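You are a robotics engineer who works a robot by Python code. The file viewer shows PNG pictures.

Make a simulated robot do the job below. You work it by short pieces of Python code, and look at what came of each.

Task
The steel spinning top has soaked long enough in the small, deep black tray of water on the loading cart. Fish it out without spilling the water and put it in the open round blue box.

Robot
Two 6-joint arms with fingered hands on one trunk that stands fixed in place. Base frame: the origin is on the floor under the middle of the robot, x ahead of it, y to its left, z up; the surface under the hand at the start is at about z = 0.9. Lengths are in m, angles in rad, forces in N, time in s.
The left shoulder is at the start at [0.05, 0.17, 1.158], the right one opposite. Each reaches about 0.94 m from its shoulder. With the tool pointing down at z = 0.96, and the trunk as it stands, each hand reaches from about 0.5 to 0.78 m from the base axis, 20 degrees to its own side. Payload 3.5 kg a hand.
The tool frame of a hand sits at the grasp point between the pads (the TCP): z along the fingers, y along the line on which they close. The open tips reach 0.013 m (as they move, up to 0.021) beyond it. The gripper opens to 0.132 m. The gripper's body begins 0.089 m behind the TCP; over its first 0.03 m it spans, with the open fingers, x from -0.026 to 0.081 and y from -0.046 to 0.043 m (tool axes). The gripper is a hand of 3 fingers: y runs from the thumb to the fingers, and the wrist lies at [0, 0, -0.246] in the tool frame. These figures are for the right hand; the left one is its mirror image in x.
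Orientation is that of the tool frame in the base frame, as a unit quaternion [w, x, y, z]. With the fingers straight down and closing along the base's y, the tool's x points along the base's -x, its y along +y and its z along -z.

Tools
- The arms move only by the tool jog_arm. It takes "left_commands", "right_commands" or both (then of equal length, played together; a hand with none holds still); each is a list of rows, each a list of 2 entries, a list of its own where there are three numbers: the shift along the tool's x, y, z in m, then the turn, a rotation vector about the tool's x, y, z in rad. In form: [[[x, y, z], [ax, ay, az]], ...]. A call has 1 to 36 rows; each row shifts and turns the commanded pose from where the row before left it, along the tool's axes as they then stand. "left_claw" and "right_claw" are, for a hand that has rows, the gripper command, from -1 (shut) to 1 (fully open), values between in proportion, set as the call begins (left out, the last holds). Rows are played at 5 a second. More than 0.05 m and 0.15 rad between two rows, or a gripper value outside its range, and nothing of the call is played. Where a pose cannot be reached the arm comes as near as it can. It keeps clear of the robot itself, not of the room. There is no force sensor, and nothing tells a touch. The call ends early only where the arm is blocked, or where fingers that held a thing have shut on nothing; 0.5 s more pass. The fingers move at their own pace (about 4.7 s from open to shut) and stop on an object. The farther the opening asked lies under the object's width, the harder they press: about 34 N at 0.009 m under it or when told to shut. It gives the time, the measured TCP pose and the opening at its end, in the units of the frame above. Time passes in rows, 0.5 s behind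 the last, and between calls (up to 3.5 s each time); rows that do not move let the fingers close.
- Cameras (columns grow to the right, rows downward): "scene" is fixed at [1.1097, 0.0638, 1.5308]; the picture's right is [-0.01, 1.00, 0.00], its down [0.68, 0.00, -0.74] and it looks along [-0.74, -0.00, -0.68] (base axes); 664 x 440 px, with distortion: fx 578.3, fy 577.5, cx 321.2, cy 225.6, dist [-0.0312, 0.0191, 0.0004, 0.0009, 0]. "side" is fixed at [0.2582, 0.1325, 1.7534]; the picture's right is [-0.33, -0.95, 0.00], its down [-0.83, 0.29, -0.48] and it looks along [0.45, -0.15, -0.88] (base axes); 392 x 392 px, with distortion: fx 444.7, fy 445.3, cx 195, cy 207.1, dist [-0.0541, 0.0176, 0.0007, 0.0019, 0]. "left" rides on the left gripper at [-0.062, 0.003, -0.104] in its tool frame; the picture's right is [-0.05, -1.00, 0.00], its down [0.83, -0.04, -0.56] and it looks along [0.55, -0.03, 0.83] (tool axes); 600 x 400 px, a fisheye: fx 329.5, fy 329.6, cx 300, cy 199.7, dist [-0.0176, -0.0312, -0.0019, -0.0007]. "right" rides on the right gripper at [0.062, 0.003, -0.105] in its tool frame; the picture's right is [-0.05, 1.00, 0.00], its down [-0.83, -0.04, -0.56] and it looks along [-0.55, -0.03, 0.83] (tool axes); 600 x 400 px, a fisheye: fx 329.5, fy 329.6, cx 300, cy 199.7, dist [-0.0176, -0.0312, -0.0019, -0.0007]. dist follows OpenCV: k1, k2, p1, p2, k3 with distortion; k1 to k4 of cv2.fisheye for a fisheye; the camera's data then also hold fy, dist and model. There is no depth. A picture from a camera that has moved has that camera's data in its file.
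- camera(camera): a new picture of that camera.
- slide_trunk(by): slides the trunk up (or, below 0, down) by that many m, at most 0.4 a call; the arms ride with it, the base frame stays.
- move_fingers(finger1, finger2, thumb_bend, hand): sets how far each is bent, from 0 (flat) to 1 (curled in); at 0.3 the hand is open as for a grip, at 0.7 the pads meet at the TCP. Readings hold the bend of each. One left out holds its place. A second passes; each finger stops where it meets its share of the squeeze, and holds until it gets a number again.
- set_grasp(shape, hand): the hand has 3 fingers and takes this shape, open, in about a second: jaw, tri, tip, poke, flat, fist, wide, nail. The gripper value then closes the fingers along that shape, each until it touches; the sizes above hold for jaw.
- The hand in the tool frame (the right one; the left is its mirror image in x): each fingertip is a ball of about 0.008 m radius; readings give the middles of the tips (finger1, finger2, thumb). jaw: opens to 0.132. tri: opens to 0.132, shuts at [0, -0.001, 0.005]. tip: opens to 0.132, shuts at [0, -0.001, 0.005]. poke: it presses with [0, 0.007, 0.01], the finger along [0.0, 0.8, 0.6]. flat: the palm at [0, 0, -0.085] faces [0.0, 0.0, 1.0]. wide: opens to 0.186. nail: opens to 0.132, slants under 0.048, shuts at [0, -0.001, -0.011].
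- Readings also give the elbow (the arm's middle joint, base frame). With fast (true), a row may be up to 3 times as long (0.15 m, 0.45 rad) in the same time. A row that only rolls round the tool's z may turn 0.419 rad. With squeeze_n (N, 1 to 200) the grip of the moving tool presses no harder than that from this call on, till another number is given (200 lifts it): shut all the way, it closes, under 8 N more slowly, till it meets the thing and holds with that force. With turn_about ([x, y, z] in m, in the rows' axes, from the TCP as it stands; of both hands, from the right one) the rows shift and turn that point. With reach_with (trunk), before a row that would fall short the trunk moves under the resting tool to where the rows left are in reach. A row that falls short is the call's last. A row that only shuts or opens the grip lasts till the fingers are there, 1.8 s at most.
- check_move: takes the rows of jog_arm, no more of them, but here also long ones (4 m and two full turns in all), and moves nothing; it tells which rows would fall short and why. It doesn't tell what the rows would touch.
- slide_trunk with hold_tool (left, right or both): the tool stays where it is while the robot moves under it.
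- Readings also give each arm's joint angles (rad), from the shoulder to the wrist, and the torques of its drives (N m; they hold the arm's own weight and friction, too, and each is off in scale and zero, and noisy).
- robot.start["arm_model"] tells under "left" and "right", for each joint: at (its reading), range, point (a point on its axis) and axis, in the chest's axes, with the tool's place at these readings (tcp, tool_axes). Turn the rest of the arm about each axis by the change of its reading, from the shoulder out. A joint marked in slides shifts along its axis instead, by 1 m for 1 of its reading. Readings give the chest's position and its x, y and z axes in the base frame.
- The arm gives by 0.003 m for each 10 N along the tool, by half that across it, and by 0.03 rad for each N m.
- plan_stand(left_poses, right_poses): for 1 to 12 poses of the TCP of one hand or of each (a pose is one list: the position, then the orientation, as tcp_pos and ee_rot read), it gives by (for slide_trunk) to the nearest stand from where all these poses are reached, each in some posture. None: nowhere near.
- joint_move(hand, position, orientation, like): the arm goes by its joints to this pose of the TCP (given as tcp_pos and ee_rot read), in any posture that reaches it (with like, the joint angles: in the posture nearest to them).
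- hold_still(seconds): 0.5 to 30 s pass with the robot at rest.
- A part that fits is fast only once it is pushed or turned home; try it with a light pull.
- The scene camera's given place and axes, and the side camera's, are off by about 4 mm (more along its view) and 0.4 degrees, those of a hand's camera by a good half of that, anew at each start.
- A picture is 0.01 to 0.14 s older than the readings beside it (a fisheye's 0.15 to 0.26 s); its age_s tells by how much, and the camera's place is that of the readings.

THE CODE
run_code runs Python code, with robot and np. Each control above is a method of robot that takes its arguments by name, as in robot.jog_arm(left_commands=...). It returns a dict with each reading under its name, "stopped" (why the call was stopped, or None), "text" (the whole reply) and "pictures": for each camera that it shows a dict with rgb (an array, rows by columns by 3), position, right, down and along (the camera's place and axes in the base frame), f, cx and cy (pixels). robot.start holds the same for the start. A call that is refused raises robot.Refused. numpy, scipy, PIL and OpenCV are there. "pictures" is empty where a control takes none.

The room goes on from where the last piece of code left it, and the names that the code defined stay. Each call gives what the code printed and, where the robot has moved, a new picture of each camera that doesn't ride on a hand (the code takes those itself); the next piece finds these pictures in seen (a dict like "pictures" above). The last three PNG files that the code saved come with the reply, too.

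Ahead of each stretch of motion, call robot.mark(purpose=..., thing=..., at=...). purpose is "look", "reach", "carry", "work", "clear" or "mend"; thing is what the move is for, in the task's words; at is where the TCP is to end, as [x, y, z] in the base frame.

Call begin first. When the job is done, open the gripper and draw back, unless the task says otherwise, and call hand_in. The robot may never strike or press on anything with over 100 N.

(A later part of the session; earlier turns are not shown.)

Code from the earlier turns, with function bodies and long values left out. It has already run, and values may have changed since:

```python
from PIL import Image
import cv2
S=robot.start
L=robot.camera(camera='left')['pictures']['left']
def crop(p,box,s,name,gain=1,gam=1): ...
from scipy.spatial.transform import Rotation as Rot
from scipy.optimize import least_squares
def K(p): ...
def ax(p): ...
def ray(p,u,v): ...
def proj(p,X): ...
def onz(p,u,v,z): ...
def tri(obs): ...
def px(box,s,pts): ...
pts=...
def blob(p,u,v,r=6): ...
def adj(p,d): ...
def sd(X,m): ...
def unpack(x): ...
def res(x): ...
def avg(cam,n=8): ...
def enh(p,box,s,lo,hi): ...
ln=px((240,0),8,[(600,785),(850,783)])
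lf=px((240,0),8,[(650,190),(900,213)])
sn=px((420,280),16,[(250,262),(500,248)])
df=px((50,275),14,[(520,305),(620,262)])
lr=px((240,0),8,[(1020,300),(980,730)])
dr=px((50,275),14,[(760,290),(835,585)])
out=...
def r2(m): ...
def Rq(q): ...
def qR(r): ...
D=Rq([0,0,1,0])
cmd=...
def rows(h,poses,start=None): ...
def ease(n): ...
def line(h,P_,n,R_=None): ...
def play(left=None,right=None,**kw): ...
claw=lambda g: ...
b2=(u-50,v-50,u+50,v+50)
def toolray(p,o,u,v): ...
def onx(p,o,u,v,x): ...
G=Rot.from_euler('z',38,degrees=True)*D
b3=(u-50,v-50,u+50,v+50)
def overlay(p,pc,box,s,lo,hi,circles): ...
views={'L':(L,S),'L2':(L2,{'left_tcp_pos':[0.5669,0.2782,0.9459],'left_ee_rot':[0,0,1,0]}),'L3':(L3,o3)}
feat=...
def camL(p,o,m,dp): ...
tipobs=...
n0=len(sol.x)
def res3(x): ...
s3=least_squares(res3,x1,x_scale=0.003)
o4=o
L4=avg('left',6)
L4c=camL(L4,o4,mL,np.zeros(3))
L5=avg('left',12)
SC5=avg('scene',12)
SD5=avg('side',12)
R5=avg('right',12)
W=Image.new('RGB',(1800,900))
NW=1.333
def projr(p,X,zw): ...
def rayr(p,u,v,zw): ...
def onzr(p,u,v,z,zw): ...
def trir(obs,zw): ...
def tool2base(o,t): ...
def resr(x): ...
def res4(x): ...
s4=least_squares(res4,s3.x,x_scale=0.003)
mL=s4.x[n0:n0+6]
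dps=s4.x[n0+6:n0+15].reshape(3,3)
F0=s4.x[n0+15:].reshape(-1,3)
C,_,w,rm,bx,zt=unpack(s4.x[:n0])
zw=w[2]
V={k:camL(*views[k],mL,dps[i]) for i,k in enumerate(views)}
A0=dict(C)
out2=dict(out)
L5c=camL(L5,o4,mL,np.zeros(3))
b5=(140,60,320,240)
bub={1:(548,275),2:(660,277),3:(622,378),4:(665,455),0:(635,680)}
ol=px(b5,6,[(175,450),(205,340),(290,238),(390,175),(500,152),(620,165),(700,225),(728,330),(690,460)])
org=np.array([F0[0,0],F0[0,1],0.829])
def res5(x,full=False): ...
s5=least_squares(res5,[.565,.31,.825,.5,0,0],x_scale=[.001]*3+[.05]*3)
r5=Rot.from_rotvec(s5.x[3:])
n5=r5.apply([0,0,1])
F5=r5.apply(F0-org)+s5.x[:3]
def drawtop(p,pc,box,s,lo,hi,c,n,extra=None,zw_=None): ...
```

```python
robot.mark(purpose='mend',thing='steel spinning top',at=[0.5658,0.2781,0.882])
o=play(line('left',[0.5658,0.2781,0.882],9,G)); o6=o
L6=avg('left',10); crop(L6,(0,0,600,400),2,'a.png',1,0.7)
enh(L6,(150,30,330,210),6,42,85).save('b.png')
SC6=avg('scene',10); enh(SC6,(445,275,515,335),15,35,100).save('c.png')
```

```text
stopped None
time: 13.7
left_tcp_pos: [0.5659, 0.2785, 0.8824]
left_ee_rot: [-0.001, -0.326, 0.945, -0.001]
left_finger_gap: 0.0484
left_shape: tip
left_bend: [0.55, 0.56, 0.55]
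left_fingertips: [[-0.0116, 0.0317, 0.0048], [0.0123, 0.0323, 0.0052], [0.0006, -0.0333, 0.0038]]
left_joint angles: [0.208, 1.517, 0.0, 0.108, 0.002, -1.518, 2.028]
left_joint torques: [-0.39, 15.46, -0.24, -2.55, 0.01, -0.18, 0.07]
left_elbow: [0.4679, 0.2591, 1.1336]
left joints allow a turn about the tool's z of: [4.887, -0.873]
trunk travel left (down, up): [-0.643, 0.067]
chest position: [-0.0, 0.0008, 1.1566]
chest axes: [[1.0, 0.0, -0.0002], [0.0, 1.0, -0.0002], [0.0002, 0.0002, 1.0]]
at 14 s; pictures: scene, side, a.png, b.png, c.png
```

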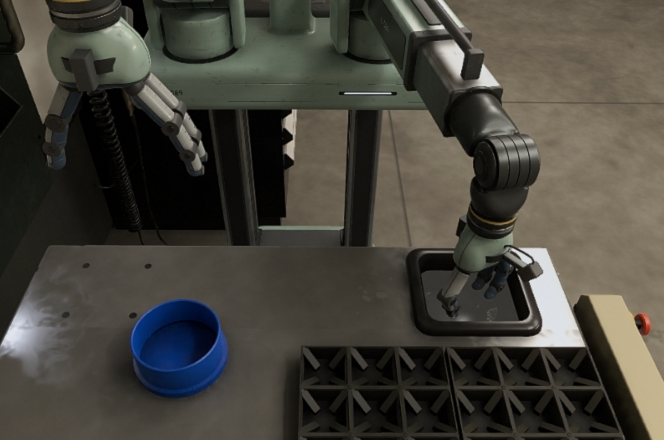

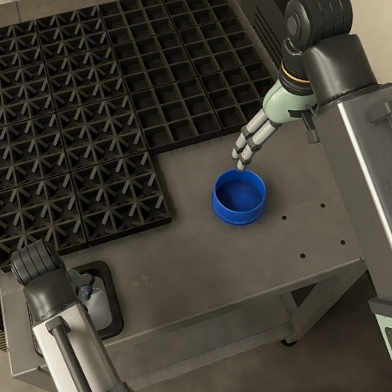

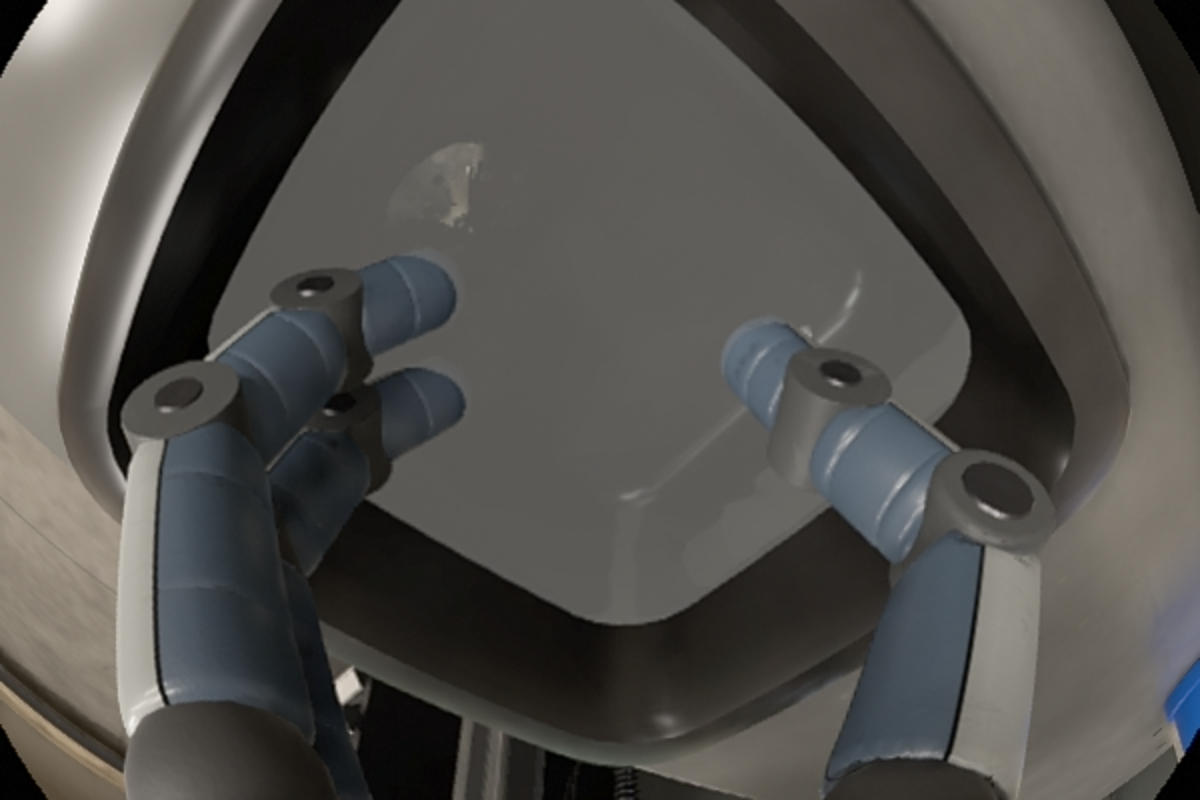

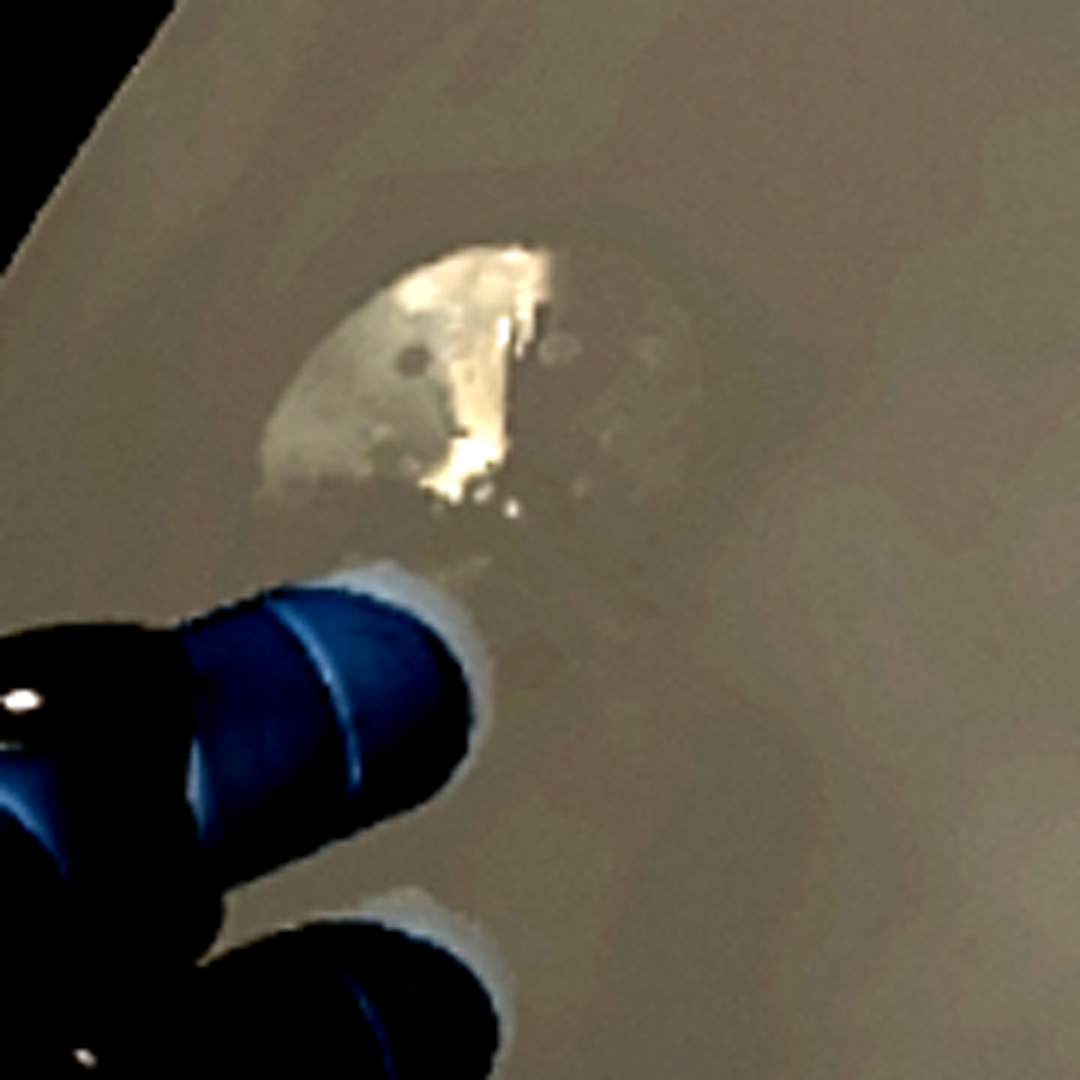

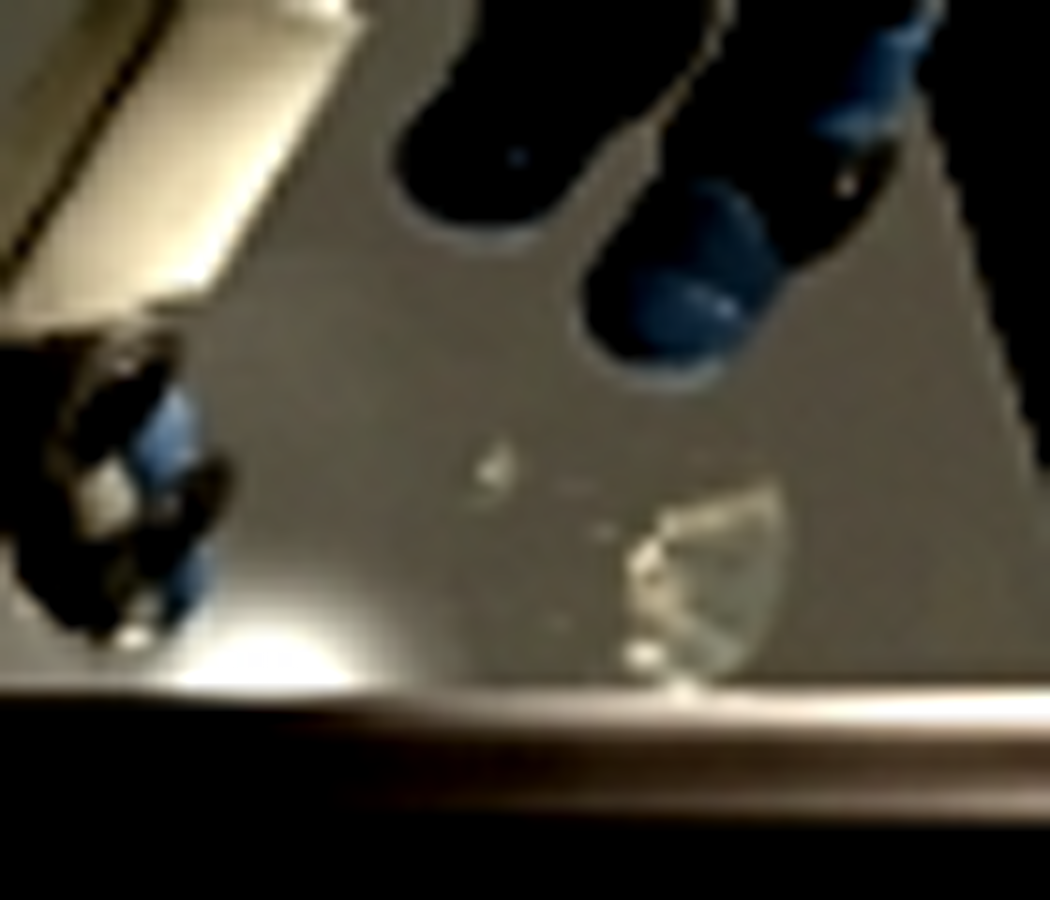

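```python
L6c=camL(L6,o6,mL,np.zeros(3)); b6=(150,30,330,210)
def fittop(pc,box,s,bub,olp,scp,x0,zw_):
    ol=px(box,s,olp)
    def rs(x):
        r_=Rot.from_rotvec(x[3:6]); T=lambda Y:r_.apply(Y-org)+x[:3]; r=[]
        for k,uv in bub.items(): r+=list((projr(pc,T(F0[k]),zw_)[0]-px(box,s,[uv])[0])/(3 if k==0 else 1))
        n=r_.apply([0,0,1])
        for cam,l,sg in((pc,ol,.0005),(C['SC'],scp,.001)):
            for uv in l:
                a,d=rayr(cam,*uv,zw_); Y=a+d*((x[:3]-a)@n)/(d@n); r.append((np.linalg.norm(Y-x[:3])-0.0182)/sg)
        return np.array(r)
    s_=least_squares(rs,x0,x_scale=[.001]*3+[.05]*3); n=Rot.from_rotvec(s_.x[3:]).apply([0,0,1]); print(s_.x,s_.fun.round(1),n,np.degrees(np.arccos(n[2]))); return s_.x,n
x6,n6=fittop(L6c,b6,6,{1:(560,347),2:(650,348),3:(608,432),9:(385,458)},[(255,500),(268,420),(330,328),(420,262),(520,244),(610,255),(680,310),(703,385),(680,480)],px((445,275),15,[(787,530),(770,625),(730,675)]),s5.x,zw)
F6=Rot.from_rotvec(x6[3:]).apply(F0-org)+x6[:3]
L6b=avg('left',30)
drawtop(L6b,L6c,b6,6,50,66,x6[:3],n6,F6).save('a.png')
SC6=avg('scene',6)
W=Image.new('RGB',(1800,1080)); W.paste(crop(SC6,(30,0,210,180),6,None,1.1,0.55),(0,0)); W.paste(crop(SC6,(430,150,550,330),6,None,1.1,0.55),(1080,0)); W.save('b.png')
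def onx2(pc,o,u,v,x,dp=np.zeros(3)):
    r=Rq(o['left_ee_rot']); a=r.inv().apply(pc['position']-dp-np.array(o['left_tcp_pos'])); d=r.inv().apply(ray(pc,u/2-.5,v/2-.5)); return (a+d*(x-a[0])/d[0])[1:]
for g,l in (('132',[(137,406),(184,303),(1012,497),(988,383)]),('60',[(163,402),(290,290),(1012,497),(862,378)]),('48',[(180,394),(317,286),(997,490),(838,374)])):
    for hw in (0.008,0.010):
        print(g,hw,[onx2(L6c,o6,*uv,x) for uv,x in zip(l,(-.012-hw,-.011-hw,-hw-.001,-hw))])
```

```text
[ 0.5583  0.3131  0.8244  0.5647 -0.0476  0.1117] [-1.5 -0.3  0.3  1.1  2.2  0.6  0.2  0.6  1.1 -0.2 -1.3 -0.7 -1.3 -0.1
  0.4  0.5  0.5  0.8  1.   1.2] [-0.0143 -0.5364  0.8438] 32.452044922999676
132 0.008 [array([ 0.0582, -0.049 ]), array([ 0.0701, -0.0176]), array([-0.0592, -0.0469]), array([-0.0733, -0.0141])]
132 0.01 [array([ 0.0555, -0.0517]), array([ 0.0669, -0.0217]), array([-0.0569, -0.0492]), array([-0.0704, -0.0175])]
60 0.008 [array([ 0.0543, -0.0478]), array([ 0.0503, -0.0133]), array([-0.0592, -0.0469]), array([-0.0453, -0.0152])]
60 0.01 [array([ 0.0517, -0.0506]), array([ 0.048 , -0.0177]), array([-0.0569, -0.0492]), array([-0.0435, -0.0186])]
48 0.008 [array([ 0.0526, -0.0459]), array([ 0.0459, -0.0118]), array([-0.0571, -0.0454]), array([-0.041 , -0.0144])]
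48 0.01 [array([ 0.0501, -0.0488]), array([ 0.0438, -0.0162]), array([-0.0549, -0.0476]), array([-0.0394, -0.0178])]
at 14 s; pictures: a.png, b.png
```

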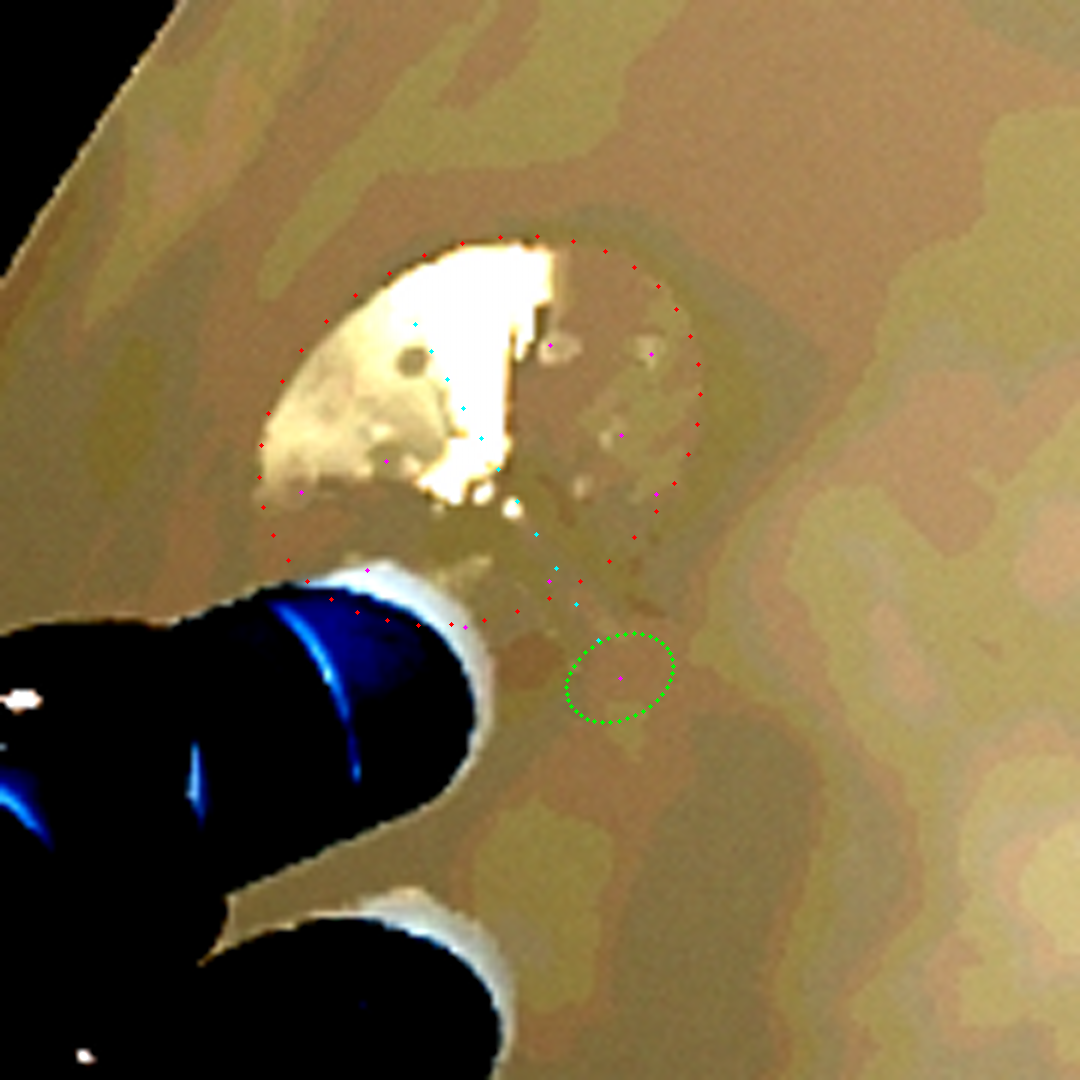

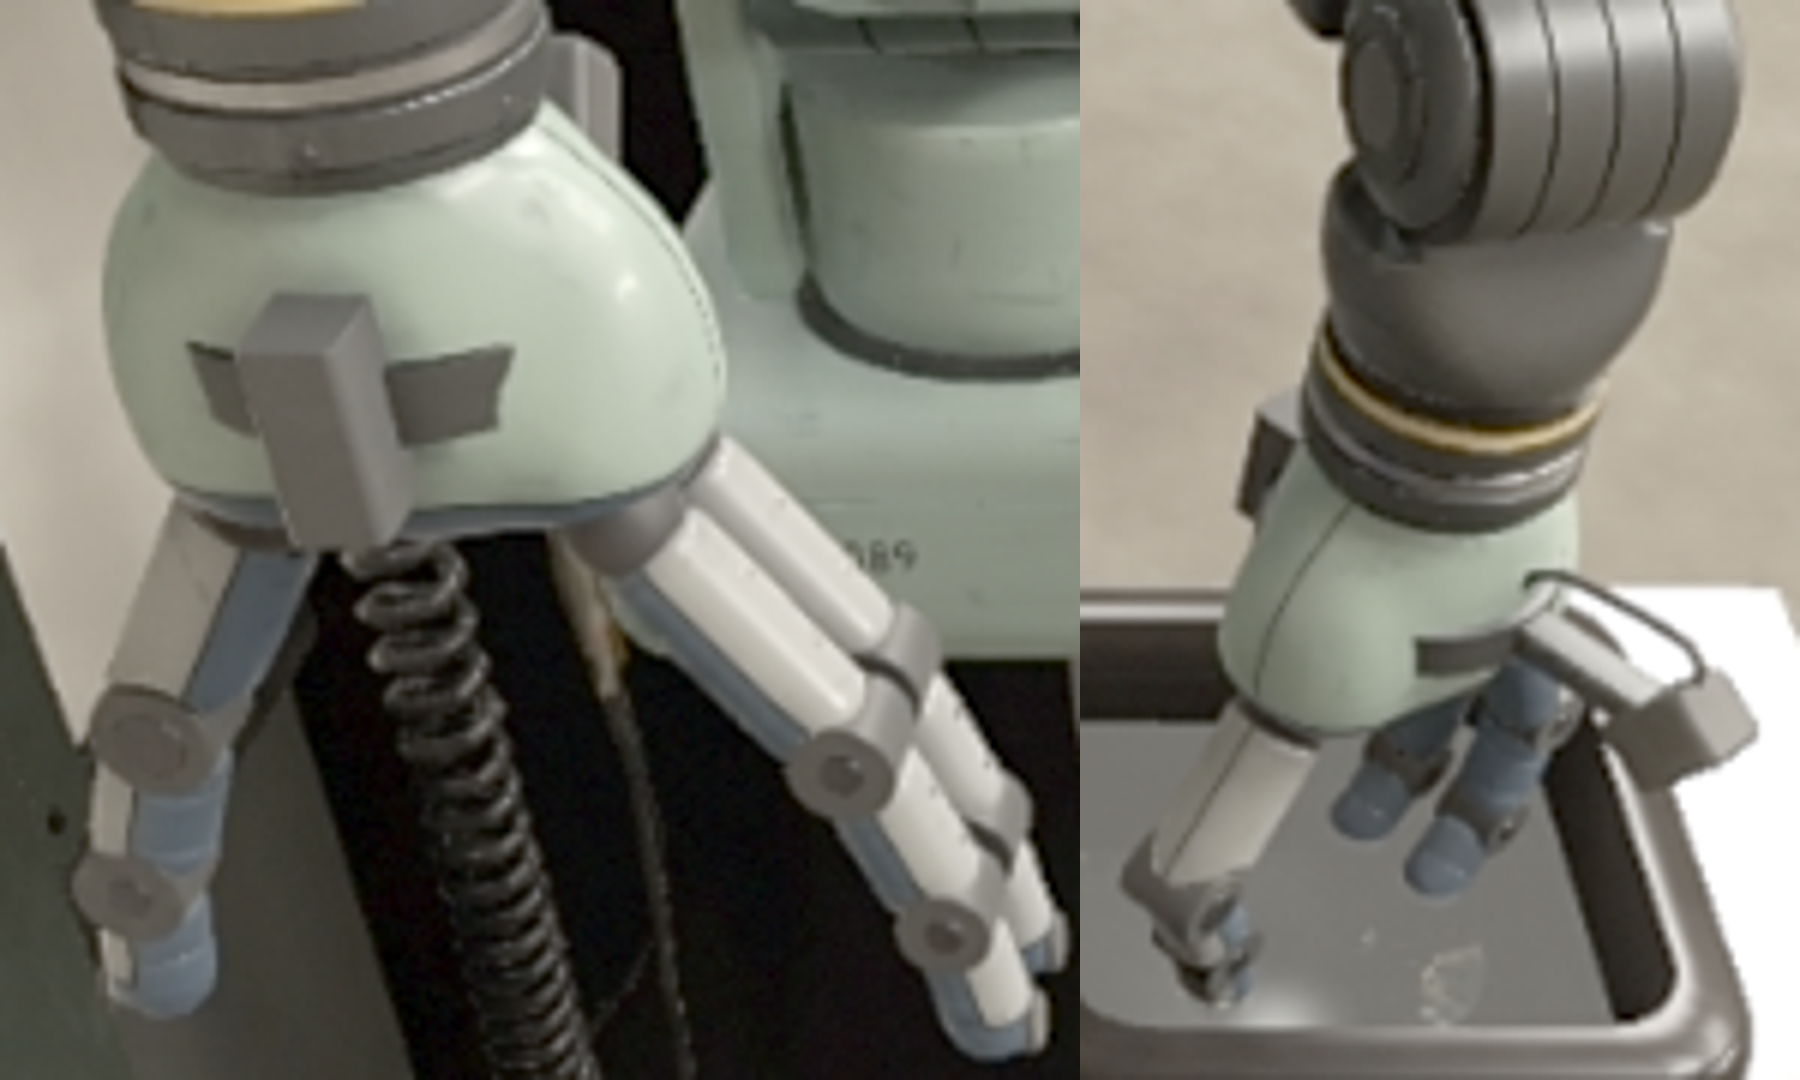

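```python
def tray_(p,pos,rot,u,v,mirror=False):
    r=Rq(rot); a=r.inv().apply(p['position']-np.array(pos)); d=r.inv().apply(ray(p,u,v))
    if mirror: a[0]*=-1; d[0]*=-1
    return a,d
def meet(l):
    A=np.zeros((3,3));b=np.zeros(3)
    for a,d in l: M=np.eye(3)-np.outer(d,d);A+=M;b+=M@a
    X=np.linalg.solve(A,b); return X,[float(np.linalg.norm(np.cross(X-a,d)).round(4)) for a,d in l]
rr=lambda u,v:tray_(C['SC'],S['right_tcp_pos'],S['right_ee_rot'],*px((30,0),6,[(u,v)])[0],True)
ll=lambda u,v:tray_(C['SC'],o6['left_tcp_pos'],o6['left_ee_rot'],*px((430,150),6,[(u-1080,v)])[0])
print(meet([rr(240,345),ll(1257,412)]),meet([rr(295,545),ll(1237,503)]))
def atx(ad,x): a,d=ad; return a+d*(x-a[0])/d[0]
for n,uv,x in (('f hub',(843,772),.021),('f j2',(943,932),.020),('f tip',(985,1012),.012),('f base',(630,520),.018),('t hub',(150,742),.010),('t j2',(128,897),.009),('t tip',(163,968),0),('t base',(255,520),0.005),('f hub out',(897,772),.021),('t hub out',(92,742),.010)): print(n,atx(rr(*uv),x))
def finger(g):
    # joints (y,z) at opening g
    G_=[0.030,0.048,0.060,0.096,0.132]; I=lambda v:np.interp(g,G_,v)
    f=[(0.028,-0.090),(I([.049,.0525,.0545,.058,.058]),I([-.044,-.0465,-.048,-.05,-.049])),(I([.039,.046,.0505,.062,.070]),I([-.011,-.012,-.0135,-.016,-.017])),(g/2+.008,0.005)]
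    t=[(-0.025,-0.090),(-I([.053,.057,.059,.061,.059]),I([-.043,-.0455,-.047,-.049,-.047])),(-I([.034,.041,.0453,.059,.073]),-0.016),(-g/2-.009,0.004)]
    return f,t
def handmodel(g):
    f,t=finger(g); Pn=[];Rn=[];Ln=[]
    for nm,x,J,rs in(('f1',-.012,f,(.010,.010,.009,.008)),('f2',.012,f,(.010,.010,.009,.008)),('th',0,t,(.011,.011,.0095,.0085))):
        for i in range(3):
            for s in np.linspace(0,1,7)[1:]:
                y,z=np.array(J[i])*(1-s)+np.array(J[i+1])*s; Pn.append([x,y,z]); Rn.append(rs[i]*(1-s)+rs[i+1]*s); Ln.append(nm+str(i))
    tt=np.linspace(0,2*np.pi,28,endpoint=False); se=lambda v:np.sign(v)*np.abs(v)**0.6
    for z,a,b in((-.086,.024,.042),(-.1,.027,.046),(-.11,.028,.046),(-.12,.028,.046),(-.13,.028,.043),(-.14,.028,.037)):
        for q in tt: Pn.append([a*se(np.cos(q)),b*se(np.sin(q)),z]); Rn.append(0); Ln.append('palm')
    for z,a in((-.148,.030),(-.158,.030),(-.168,.031),(-.18,.033),(-.2,.037),(-.22,.037),(-.246,.045)):
        for q in tt: Pn.append([a*np.cos(q),a*np.sin(q),z]); Rn.append(0); Ln.append('wrist')
    for x in(-.058,-.072):
        for y in(-.003,.009):
            for z in(-.098,-.115): Pn.append([x,y,z]); Rn.append(.009); Ln.append('cam')
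    for y in(-.006,.006):
        for z in np.linspace(-.098,-.132,5): Pn.append([.040,y,z]); Rn.append(0); Ln.append('back')
    return np.array(Pn),np.array(Rn),np.array(Ln)
def drawhand(p,pc,box,s,pos,rot,g,mirror=False):
    im=np.array(crop(p,box,s,None,1.1,0.55)).copy(); Pn,Rn,_=handmodel(g)
    if mirror: Pn=Pn*[-1,1,1]
    Y=np.array(pos)+Rq(rot).apply(Pn)
    for (a,b),r_,y in zip((proj(pc,Y)+.5-box[:2])*s,Rn,Y): cv2.circle(im,(int(a),int(b)),max(1,int(r_*s*pc['f']/((y-pc['position'])@pc['along']))),(255,0,0),1)
    return Image.fromarray(im)
W=Image.new('RGB',(1800,1080)); W.paste(drawhand(SC6,C['SC'],(30,0,210,180),6,S['right_tcp_pos'],S['right_ee_rot'],.132,True),(0,0)); W.paste(drawhand(SC6,C['SC'],(430,150,550,330),6,o6['left_tcp_pos'],o6['left_ee_rot'],.048),(1080,0)); W.save('b.png')
```

```text
(array([ 0.0401, -0.008 , -0.135 ]), [0.0002, 0.0002]) (array([ 0.0417, -0.0071, -0.1051]), [0.0013, 0.0013])
f hub [ 0.021   0.0589 -0.0515]
f j2 [ 0.02    0.0698 -0.0193]
f tip [0.012  0.0723 0.0034]
f base [ 0.018   0.0331 -0.095 ]
t hub [ 0.01   -0.0575 -0.0499]
t j2 [ 0.009  -0.0714 -0.0184]
t tip [-0.     -0.0751  0.0032]
t base [ 0.005  -0.0309 -0.0877]
f hub out [ 0.021   0.0675 -0.0515]
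t hub out [ 0.01   -0.0671 -0.0499]
at 14 s; pictures: b.png
```

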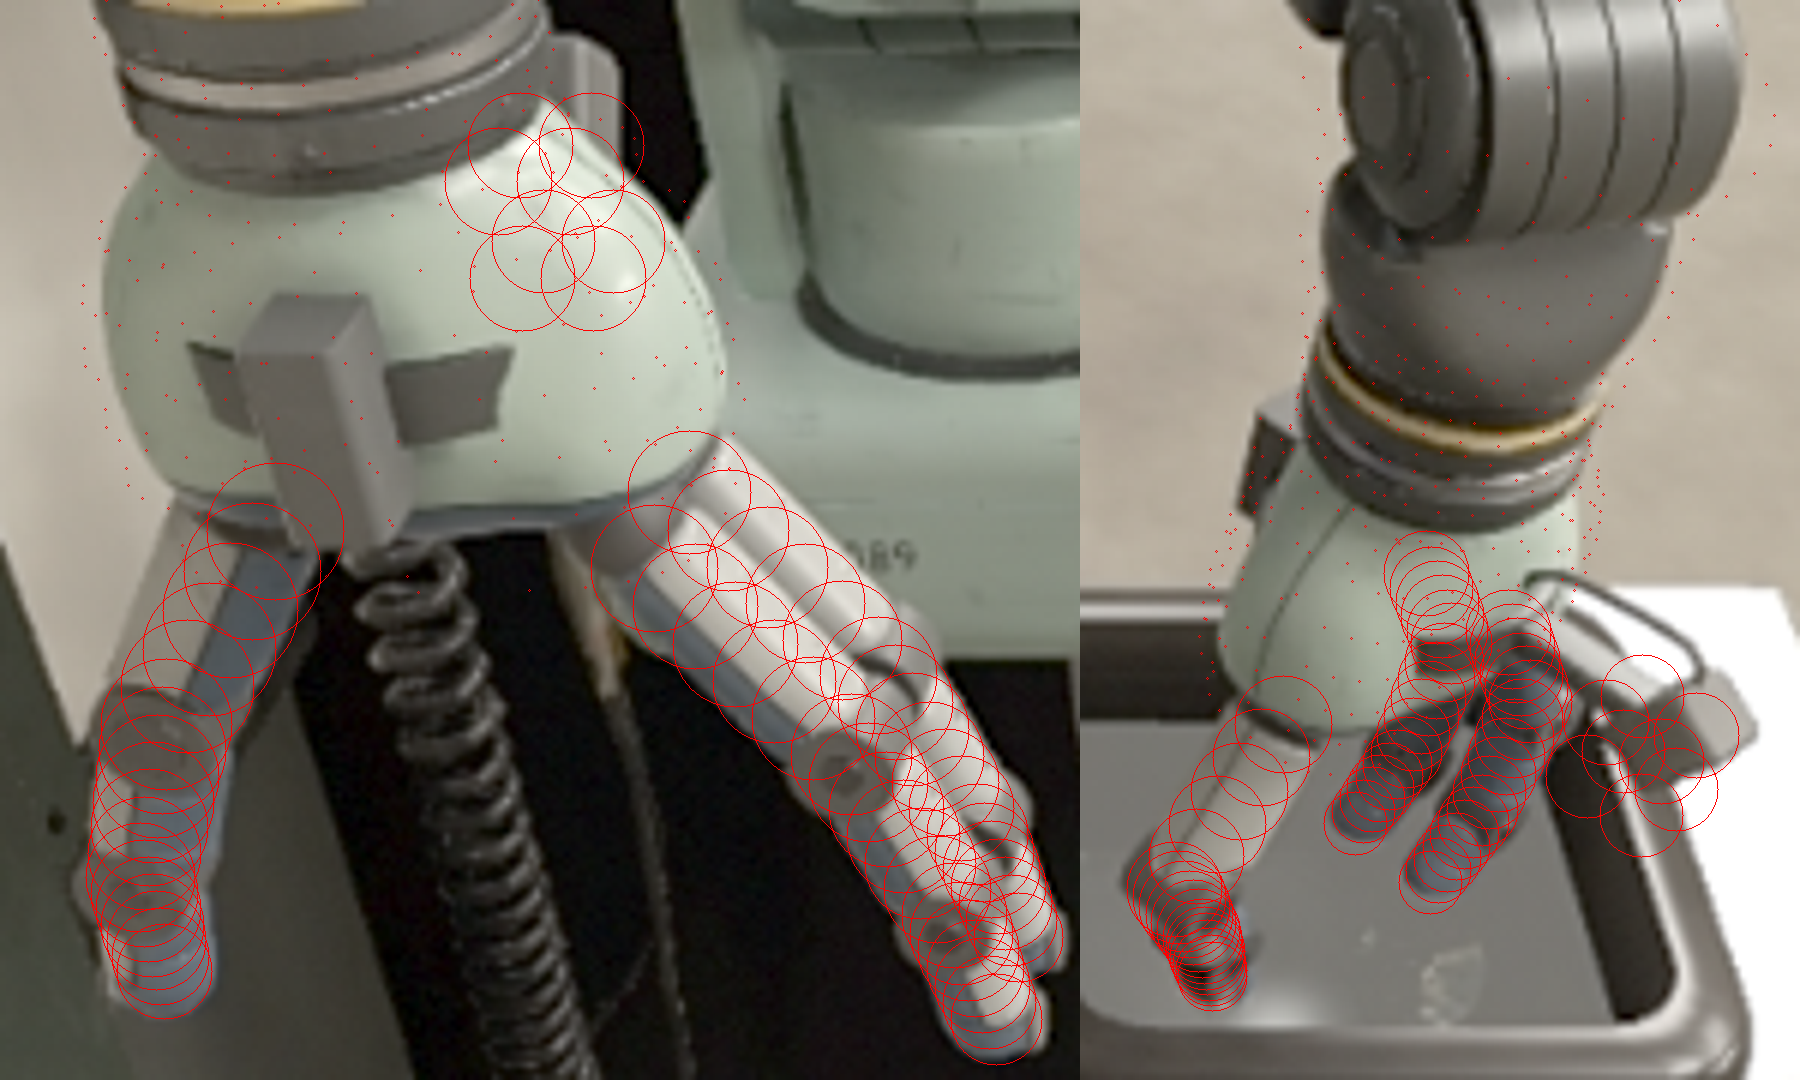

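```python
prof=np.array([(-0.2,.811),(-.014,.811),(-.009,.8123),(-.0053,.816),(-.004,.821),(.0015,.906),(.0035,.911),(.008,.9145),(.02,.9145),(.024,.908),(.024,.90),(0.6,.90)])
def traysdf(Y):
    cx,cy,_,a,b,r,th=w; c,s=np.cos(th),np.sin(th); x=c*(Y[:,0]-cx)+s*(Y[:,1]-cy); y=-s*(Y[:,0]-cx)+c*(Y[:,1]-cy)
    q=np.c_[abs(x)-a+r,abs(y)-b+r]; s_=np.linalg.norm(np.maximum(q,0),axis=1)+np.minimum(q.max(1),0)-r
    Q=np.c_[s_,Y[:,2]]; A=prof[:-1];B=prof[1:]-A
    t=np.clip(((Q[:,None]-A)*B).sum(2)/(B*B).sum(1),0,1); d=np.linalg.norm(Q[:,None]-A-t[...,None]*B,axis=2).min(1)
    return d*np.where(Q[:,1]>np.interp(s_,prof[:,0],prof[:,1]),1,-1)
HM={}
def clear(pos,R_,g,full=False):
    if g not in HM: HM[g]=handmodel(g)
    Pn,Rn,Ln=HM[g]; d=traysdf(pos+R_.apply(Pn))-Rn
    if full: return {str(k):round(float(d[Ln==k].min())*1000,1) for k in np.unique(Ln)}
    return d.min(),str(Ln[d.argmin()])
ct=np.array([0.5590,0.3128,0.8248]); nt=np.array([0,-0.54,0.8417]); nt/=np.linalg.norm(nt)
def grasp(roll,ty,tx,h):
    # hand leans by ty toward -y and tx toward +x; h: mean tip height over the disc plane
    R_=Rot.from_rotvec(np.radians([ty,tx,0]))*Rot.from_euler('z',roll,degrees=True)*D
    return ct-R_.apply([0,0.001,0.0045+h]),R_
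def tiph(pos,R_):
    T=pos+R_.apply([[-.012,.0245,.005],[.012,.0245,.005],[0,-.0255,.004]]); return ((T-ct)@nt*1000).round(1)
for roll in (20,30,38,45,52,60,70,90,110,120,130,140,150):
  for ty in (20,25,30,35):
    best=max((clear(*grasp(roll,ty,tx,0),0.046)+(tx,) for tx in range(-20,26,2)))
    print(roll,ty,best[2],round(best[0]*1000,1),best[1],tiph(*grasp(roll,ty,best[2],0)))
```

```text
20 20 18 -17.3 f11 [-7.3  1.   3.5]
20 25 18 -14.2 f11 [-5.1  2.6  1.3]
20 30 6 -11.0 f11 [-2.1  0.5  0.8]
20 35 -12 -9.8 th2 [ 1.1 -3.7  1.4]
30 20 24 -15.4 f11 [-6.   4.6  0.7]
30 25 20 -12.4 f11 [-3.8  4.6 -0.5]
30 30 4 -9.8 f11 [-1.7  0.3  0.7]
30 35 -12 -9.2 palm [ 0.2 -4.3  2.3]
38 20 22 -13.0 f11 [-4.6  5.3 -0.4]
38 25 14 -10.4 f11 [-2.9  3.4 -0.3]
38 30 2 -8.2 f11 [-1.5 -0.2  0.9]
38 35 -4 -8.3 palm [ 0.2 -1.6  0.7]
45 20 20 -10.5 f11 [-3.6  5.6 -1.2]
45 25 10 -8.4 f11 [-2.6  2.5 -0. ]
45 30 0 -6.4 f11 [-1.7 -0.9  1.4]
45 35 -2 -6.9 palm [ 0.2 -1.   0.4]
52 20 14 -7.9 f11 [-3.3  4.2 -0.5]
52 25 6 -6.0 f11 [-2.6  1.4  0.7]
52 30 2 -5.3 th2 [-1.3  0.1  0.6]
52 35 0 -6.1 f20 [ 0.5 -0.3 -0.2]
60 20 8 -4.6 f11 [-3.5  2.6  0.5]
60 25 6 -4.1 th2 [-2.1  1.9  0. ]
60 30 4 -4.9 f20 [-0.6  1.2 -0.4]
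60 35 4 -5.6 th2 [ 1.3  1.3 -1.6]
70 20 4 -7.0 f20 [-3.6  1.9  0.9]
70 25 4 -7.1 f20 [-1.9  1.6  0.1]
70 30 6 -7.3 th0 [ 0.4  2.2 -1.5]
70 35 6 -7.3 th0 [ 2.1  2.  -2.3]
90 20 2 -8.6 f20 [-2.4  2.9 -0.4]
90 25 2 -8.9 f20 [-1.3  1.9 -0.4]
90 30 2 -9.2 f20 [-0.3  0.8 -0.4]
90 35 4 -9.3 th0 [ 1.5  0.6 -1.3]
110 20 6 -7.4 th0 [ 1.3  5.5 -3.9]
110 25 6 -7.4 th0 [ 1.6  3.9 -3.1]
110 30 6 -7.4 th0 [ 1.9  2.2 -2.4]
110 35 6 -7.4 th0 [ 2.2  0.5 -1.6]
120 20 6 -4.2 f10 [ 2.3  5.8 -4.6]
120 25 6 -4.6 f10 [ 2.3  3.9 -3.5]
120 30 8 -5.0 th0 [ 3.   2.5 -3.2]
120 35 8 -6.5 f22 [ 2.9  0.5 -2. ]
130 20 8 -2.3 f22 [ 4.1  6.2 -5.9]
130 25 12 -3.5 f22 [ 5.3  4.8 -5.8]
130 30 14 -5.2 f22 [ 5.7  3.1 -5. ]
130 35 16 -6.8 f22 [ 6.1  1.4 -4.3]
140 20 4 -4.8 th0 [ 3.3  5.5 -5.1]
140 25 16 -5.1 th2 [ 7.2  4.6 -6.7]
140 30 18 -6.7 f22 [ 7.2  2.6 -5.6]
140 35 18 -9.0 f22 [ 6.3  0.4 -3.9]
150 20 -14 -8.3 th0 [-2.2  5.1 -1.7]
150 25 12 -7.3 th2 [ 5.8  3.4 -5.2]
150 30 20 -8.8 f22 [ 7.5  1.4 -5.1]
150 35 20 -11.1 f22 [ 6.3 -0.8 -3.2]
at 14 s; pictures: none, as the robot has not moved
```

```python
tprof=np.array([(0,-.018),(.004,-.0155),(.016,-.007),(.0185,-.002),(.0185,.001),(.015,.0045),(.010,.0058),(.006,.008),(.004,.012),(.004,.0325),(0,.0325)])
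def topsdf(Y,c,n):
    h=(Y-c)@n; r=np.linalg.norm(Y-c-h[:,None]*n,axis=1); Q=np.c_[r,h]; A=tprof[:-1];B=tprof[1:]-A
    t=np.clip(((Q[:,None]-A)*B).sum(2)/(B*B).sum(1),0,1); return np.linalg.norm(Q[:,None]-A-t[...,None]*B,axis=2).min(1)
def topclear(pos,R_,g):
    if g not in HM: HM[g]=handmodel(g)
    Pn,Rn,Ln=HM[g]; d=topsdf(pos+R_.apply(Pn),ct,nt)-Rn
    return [round(float(d[np.char.startswith(Ln,k)].min())*1000,1) for k in('f1','f2','th')]
def finger(g):
    G_=[0,0.030,0.048,0.060,0.096,0.132]; I=lambda v:np.interp(g,G_,v)
    f=[(0.028,-0.090),(I([.041,.049,.0525,.0545,.058,.058]),I([-.042,-.044,-.0465,-.048,-.05,-.049])),(I([.025,.039,.046,.0505,.062,.070]),I([-.009,-.011,-.012,-.0135,-.016,-.017])),(g/2+.008,0.005)]
    t=[(-0.025,-0.090),(-I([.046,.053,.057,.059,.061,.059]),I([-.04,-.043,-.0455,-.047,-.049,-.047])),(-I([.021,.034,.041,.0453,.059,.073]),-0.016),(-g/2-.009,0.004)]
    return f,t
HM={}
def pinch(sgn,roll,tilt,h=0.023):
    a=np.array([sgn*.012,.0214,.001]); a/=np.linalg.norm(a)
    R_=Rot.from_rotvec(np.radians([tilt,0,0]))*Rot.from_euler('z',roll,degrees=True)*D
    ab=R_.apply(a); k=np.cross(nt,ab); R_=Rot.from_rotvec(k/np.linalg.norm(k)*np.arcsin(ab@nt))*R_
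    return ct+h*nt-R_.apply([sgn*.0061,-.0003,.0045]),R_
for sgn,rolls in((1,(30,38,45,52,60)),(-1,(30,38,45,52,60,120,130,140))):
  for roll in rolls:
    for tilt in (0,10,15,20,25,32):
        p_,R_=pinch(sgn,roll,tilt); c_=clear(p_,R_,0.024)
        print(sgn,roll,tilt,round(c_[0]*1000,1),c_[1],topclear(p_,R_,0.024),topclear(p_,R_,0.0044),R_.apply([0,0,-1]).round(2))
```

```text
1 30 0 -8.3 f10 [2.5, 9.0, 9.0] [0.4, 0.1, 0.0] [ 0.25 -0.11  0.96]
1 30 10 -1.3 f11 [6.4, 9.1, 9.0] [3.8, 0.1, 0.0] [ 0.2  -0.27  0.94]
1 30 15 0.7 f11 [8.1, 9.1, 9.1] [5.4, 0.1, 0.0] [ 0.16 -0.34  0.93]
1 30 20 2.8 f11 [9.8, 9.1, 9.1] [7.0, 0.1, 0.0] [ 0.13 -0.41  0.9 ]
1 30 25 5.0 f11 [11.5, 9.1, 9.1] [8.6, 0.1, 0.0] [ 0.09 -0.47  0.88]
1 30 32 -3.4 palm [13.8, 9.1, 9.1] [8.9, 0.1, 0.0] [ 0.04 -0.55  0.83]
1 38 0 -9.2 f10 [1.8, 9.0, 9.0] [-0.2, 0.1, 0.0] [ 0.2  -0.06  0.98]
1 38 10 -1.3 f11 [5.8, 9.1, 9.0] [3.3, 0.1, 0.0] [ 0.16 -0.23  0.96]
1 38 15 0.7 f11 [7.7, 9.1, 9.1] [5.1, 0.1, 0.0] [ 0.14 -0.31  0.94]
1 38 20 2.9 f11 [9.6, 9.1, 9.1] [6.8, 0.1, 0.0] [ 0.11 -0.38  0.92]
1 38 25 5.2 f11 [11.3, 9.1, 9.1] [8.4, 0.1, 0.0] [ 0.08 -0.45  0.89]
1 38 32 -0.7 palm [13.8, 9.1, 9.1] [8.9, 0.1, 0.0] [ 0.04 -0.54  0.84]
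1 45 0 -9.0 f10 [1.4, 9.0, 9.0] [-0.5, 0.1, 0.0] [ 0.15 -0.03  0.99]
1 45 10 -0.7 f11 [5.5, 9.1, 9.0] [3.0, 0.1, 0.0] [ 0.13 -0.2   0.97]
1 45 15 1.3 f11 [7.5, 9.1, 9.1] [4.8, 0.1, 0.0] [ 0.11 -0.28  0.95]
1 45 20 3.5 f11 [9.4, 9.1, 9.1] [6.6, 0.1, 0.0] [ 0.09 -0.36  0.93]
1 45 25 5.9 f11 [11.2, 9.1, 9.1] [8.3, 0.1, 0.0] [ 0.07 -0.44  0.9 ]
1 45 32 2.0 palm [13.8, 9.1, 9.1] [8.9, 0.1, 0.0] [ 0.04 -0.54  0.84]
1 52 0 -7.8 f10 [1.1, 9.0, 9.0] [-0.8, 0.1, 0.0] [ 0.1  -0.01  1.  ]
1 52 10 0.4 f11 [5.3, 9.1, 9.0] [2.9, 0.1, 0.0] [ 0.09 -0.18  0.98]
1 52 15 2.5 f11 [7.3, 9.1, 9.1] [4.7, 0.1, 0.0] [ 0.08 -0.27  0.96]
1 52 20 4.7 f11 [9.2, 9.1, 9.1] [6.5, 0.1, 0.0] [ 0.07 -0.35  0.93]
1 52 25 4.4 f20 [11.2, 9.1, 9.1] [8.3, 0.1, 0.0] [ 0.06 -0.43  0.9 ]
1 52 32 3.6 f20 [13.8, 9.1, 9.1] [8.9, 0.1, 0.0] [ 0.04 -0.53  0.84]
1 60 0 -5.5 f10 [1.1, 9.0, 9.0] [-0.8, 0.1, 0.0] [0.03 0.   1.  ]
1 60 10 0.1 f20 [5.2, 9.1, 9.0] [2.8, 0.1, 0.0] [ 0.04 -0.17  0.98]
1 60 15 0.2 f20 [7.2, 9.1, 9.1] [4.6, 0.1, 0.0] [ 0.04 -0.26  0.97]
1 60 20 0.3 f20 [9.2, 9.1, 9.1] [6.4, 0.1, 0.0] [ 0.04 -0.34  0.94]
1 60 25 0.3 f20 [11.1, 9.1, 9.1] [8.2, 0.1, 0.0] [ 0.04 -0.42  0.91]
1 60 32 0.3 f20 [13.8, 9.1, 9.1] [8.9, 0.1, 0.0] [ 0.04 -0.53  0.85]
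-1 30 0 -11.2 palm [9.1, 14.2, 9.1] [0.1, 8.9, 0.0] [ 0.01 -0.57  0.82]
-1 30 10 -11.2 palm [9.1, 14.2, 9.1] [0.1, 8.9, 0.0] [ 0.01 -0.57  0.82]
-1 30 15 -11.2 palm [9.1, 14.1, 9.1] [0.1, 8.9, 0.0] [ 0.   -0.57  0.82]
-1 30 20 -11.2 palm [9.1, 14.1, 9.1] [0.1, 8.9, 0.0] [ 0.   -0.57  0.82]
-1 30 25 -11.2 palm [9.1, 14.1, 9.1] [0.1, 8.9, 0.0] [ 0.   -0.57  0.82]
-1 30 32 -11.2 palm [9.1, 14.0, 9.1] [0.1, 8.9, 0.0] [ 0.   -0.57  0.82]
-1 38 0 -8.9 palm [9.1, 15.1, 9.1] [0.1, 8.9, 0.0] [ 0.11 -0.56  0.83]
-1 38 10 -9.7 palm [9.1, 15.2, 9.1] [0.1, 8.9, 0.0] [ 0.07 -0.56  0.82]
-1 38 15 -10.1 palm [9.1, 15.1, 9.1] [0.1, 8.9, 0.0] [ 0.05 -0.57  0.82]
-1 38 20 -10.4 palm [9.1, 14.8, 9.1] [0.1, 8.9, 0.0] [ 0.04 -0.57  0.82]
-1 38 25 -10.6 palm [9.1, 14.5, 9.1] [0.1, 8.9, 0.0] [ 0.03 -0.57  0.82]
-1 38 32 -10.9 palm [9.1, 14.1, 9.1] [0.1, 8.9, 0.0] [ 0.01 -0.57  0.82]
-1 45 0 -3.7 palm [9.1, 14.8, 9.1] [0.1, 8.7, 0.0] [ 0.18 -0.52  0.84]
-1 45 10 -6.5 palm [9.1, 15.1, 9.1] [0.1, 8.8, 0.0] [ 0.12 -0.54  0.83]
-1 45 15 -7.5 palm [9.1, 15.1, 9.1] [0.1, 8.9, 0.0] [ 0.1  -0.55  0.83]
-1 45 20 -8.3 palm [9.1, 15.2, 9.1] [0.1, 8.9, 0.0] [ 0.07 -0.56  0.83]
-1 45 25 -9.0 palm [9.1, 14.8, 9.1] [0.1, 8.9, 0.0] [ 0.05 -0.56  0.82]
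-1 45 32 -9.8 palm [9.1, 14.1, 9.1] [0.1, 8.9, 0.0] [ 0.01 -0.57  0.82]
-1 52 0 2.1 th0 [9.1, 14.5, 9.0] [0.1, 8.4, 0.0] [ 0.24 -0.46  0.86]
-1 52 10 -1.1 palm [9.1, 14.9, 9.1] [0.1, 8.7, 0.0] [ 0.16 -0.51  0.85]
-1 52 15 -3.2 palm [9.1, 15.0, 9.1] [0.1, 8.8, 0.0] [ 0.13 -0.52  0.84]
-1 52 20 -4.9 palm [9.1, 15.1, 9.1] [0.1, 8.9, 0.0] [ 0.1  -0.54  0.84]
-1 52 25 -6.5 palm [9.1, 15.2, 9.1] [0.1, 8.9, 0.0] [ 0.06 -0.55  0.83]
-1 52 32 -8.4 palm [9.1, 14.1, 9.1] [0.1, 8.9, 0.0] [ 0.02 -0.57  0.82]
-1 60 0 -4.1 th0 [9.1, 14.0, 9.0] [0.1, 8.0, 0.0] [ 0.28 -0.38  0.88]
-1 60 10 0.5 th0 [9.1, 14.7, 9.0] [0.1, 8.6, 0.0] [ 0.2  -0.46  0.87]
-1 60 15 0.1 f20 [9.1, 14.9, 9.1] [0.1, 8.7, 0.0] [ 0.16 -0.49  0.86]
-1 60 20 -2.1 f20 [9.1, 15.1, 9.1] [0.1, 8.8, 0.0] [ 0.12 -0.51  0.85]
-1 60 25 -4.2 f20 [9.1, 15.2, 9.1] [0.1, 8.9, 0.0] [ 0.08 -0.54  0.84]
-1 60 32 -7.1 f20 [9.1, 14.2, 9.1] [0.1, 8.9, 0.0] [ 0.03 -0.57  0.82]
-1 120 0 -0.6 f10 [9.0, 11.9, 8.4] [0.1, 5.9, 0.0] [0.02 0.   1.  ]
-1 120 10 -0.6 f10 [9.0, 13.4, 9.0] [0.1, 7.5, 0.0] [ 0.03 -0.17  0.98]
-1 120 15 -0.7 f10 [9.1, 14.1, 9.0] [0.1, 8.1, 0.0] [ 0.03 -0.26  0.97]
-1 120 20 -0.8 f10 [9.1, 14.6, 9.0] [0.1, 8.5, 0.0] [ 0.04 -0.34  0.94]
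-1 120 25 -1.0 f10 [9.1, 15.0, 9.1] [0.1, 8.8, 0.0] [ 0.04 -0.42  0.91]
-1 120 32 -1.5 back [9.1, 14.3, 9.1] [0.1, 8.9, 0.0] [ 0.04 -0.53  0.85]
-1 130 0 -1.9 f10 [9.0, 12.0, 8.4] [0.1, 6.0, 0.0] [-0.05 -0.01  1.  ]
-1 130 10 -0.5 f10 [9.0, 13.4, 9.0] [0.1, 7.5, 0.0] [-0.03 -0.18  0.98]
-1 130 15 0.1 f10 [9.1, 14.1, 9.0] [0.1, 8.1, 0.0] [-0.02 -0.26  0.96]
-1 130 20 0.8 f10 [9.1, 14.7, 9.0] [0.1, 8.5, 0.0] [-0.   -0.34  0.94]
-1 130 25 1.4 f10 [9.1, 15.0, 9.1] [0.1, 8.8, 0.0] [ 0.02 -0.42  0.91]
-1 130 32 -3.5 palm [9.1, 14.3, 9.1] [0.1, 8.9, 0.0] [ 0.04 -0.52  0.85]
-1 140 0 -1.8 f10 [9.0, 12.2, 8.5] [0.1, 6.3, 0.0] [-0.13 -0.05  0.99]
-1 140 10 1.0 f10 [9.0, 13.6, 9.0] [0.1, 7.7, 0.0] [-0.09 -0.2   0.98]
-1 140 15 2.4 f10 [9.1, 14.2, 9.0] [0.1, 8.2, 0.0] [-0.06 -0.28  0.96]
-1 140 20 3.8 f10 [9.1, 14.7, 9.0] [0.1, 8.6, 0.0] [-0.03 -0.35  0.93]
-1 140 25 5.1 f10 [9.1, 15.0, 9.1] [0.1, 8.8, 0.0] [-0.01 -0.42  0.91]
-1 140 32 -4.6 palm [9.1, 14.3, 9.1] [0.1, 8.9, 0.0] [ 0.03 -0.52  0.85]
at 14 s; pictures: none, as the robot has not moved
```

```python
pp,Rp=pinch(1,45,24)
print(pp,qR(Rp),clear(pp,Rp,0.026,True))
def bez(h,ctrl,R_,n,rot_end=1.0):
    p,r=cmd[h]; c=[p]+[np.array(q,float) for q in ctrl]; rv=(r.inv()*R_).as_rotvec(); o=[]
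    for s in ease(n):
        q=list(c)
        while len(q)>1: q=[a*(1-s)+b*s for a,b in zip(q,q[1:])]
        o.append((q[0],r*Rot.from_rotvec(rv*min(1,s/rot_end))))
    return o
path=bez('left',[pp+0.022*nt,pp],Rp,16)
for i,(p_,R_) in enumerate(path):
    g=round(max(0.026,0.048-0.0056*max(0,i-1)),3); print(i,p_,g,np.round(clear(p_,R_,g)[0]*1000,1),clear(p_,R_,g)[1],topclear(p_,R_,g))
print(robot.check_move(left_commands=rows('left',path))['text'])
```

```text
[0.5634 0.3027 0.8499] [0.04962626574510613, -0.3859473292640695, 0.8956058123677826, 0.21557393542627648] {'back': 25.6, 'cam': 32.3, 'f10': 13.5, 'f11': 4.9, 'f12': 5.4, 'f20': 8.3, 'f21': 9.0, 'f22': 14.0, 'palm': 15.8, 'th0': 7.5, 'th1': 10.2, 'th2': 19.1, 'wrist': 56.4}
0 [0.5657 0.2784 0.8817] 0.048 11.4 f21 [17.9, 22.3, 45.8]
1 [0.5656 0.2792 0.8808] 0.048 11.1 f21 [18.0, 22.0, 44.4]
2 [0.5654 0.2804 0.8794] 0.042 11.6 f21 [16.7, 20.2, 39.8]
3 [0.5651 0.2821 0.8776] 0.037 11.8 f21 [15.6, 18.4, 35.0]
4 [0.5648 0.284  0.8754] 0.031 12.0 f21 [14.1, 16.0, 29.3]
5 [0.5645 0.2861 0.8729] 0.026 12.1 f21 [12.7, 13.5, 23.9]
6 [0.5642 0.2883 0.8701] 0.026 11.5 f21 [12.6, 12.0, 20.3]
7 [0.564  0.2906 0.8672] 0.026 10.6 f21 [12.9, 10.7, 16.9]
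8 [0.5638 0.2929 0.8641] 0.026 10.0 f21 [13.5, 9.9, 14.0]
9 [0.5636 0.2951 0.8611] 0.026 8.9 f11 [14.2, 9.6, 11.8]
10 [0.5635 0.2972 0.8582] 0.026 7.8 f11 [14.7, 9.7, 10.5]
11 [0.5634 0.299  0.8555] 0.026 6.8 f11 [15.1, 9.9, 10.2]
12 [0.5634 0.3005 0.8533] 0.026 6.0 f11 [13.5, 10.0, 10.1]
13 [0.5634 0.3017 0.8515] 0.026 5.4 f11 [12.3, 10.1, 10.1]
14 [0.5634 0.3025 0.8503] 0.026 5.1 f11 [11.6, 10.1, 10.0]
15 [0.5634 0.3027 0.8499] 0.026 4.9 f11 [11.3, 10.1, 10.0]
every row is in reach
left fingertips at the last pose, as now bent (base frame): [[0.549, 0.332, 0.86], [0.532, 0.316, 0.854], [0.587, 0.284, 0.835]]
at 14 s; pictures: scene, side
```

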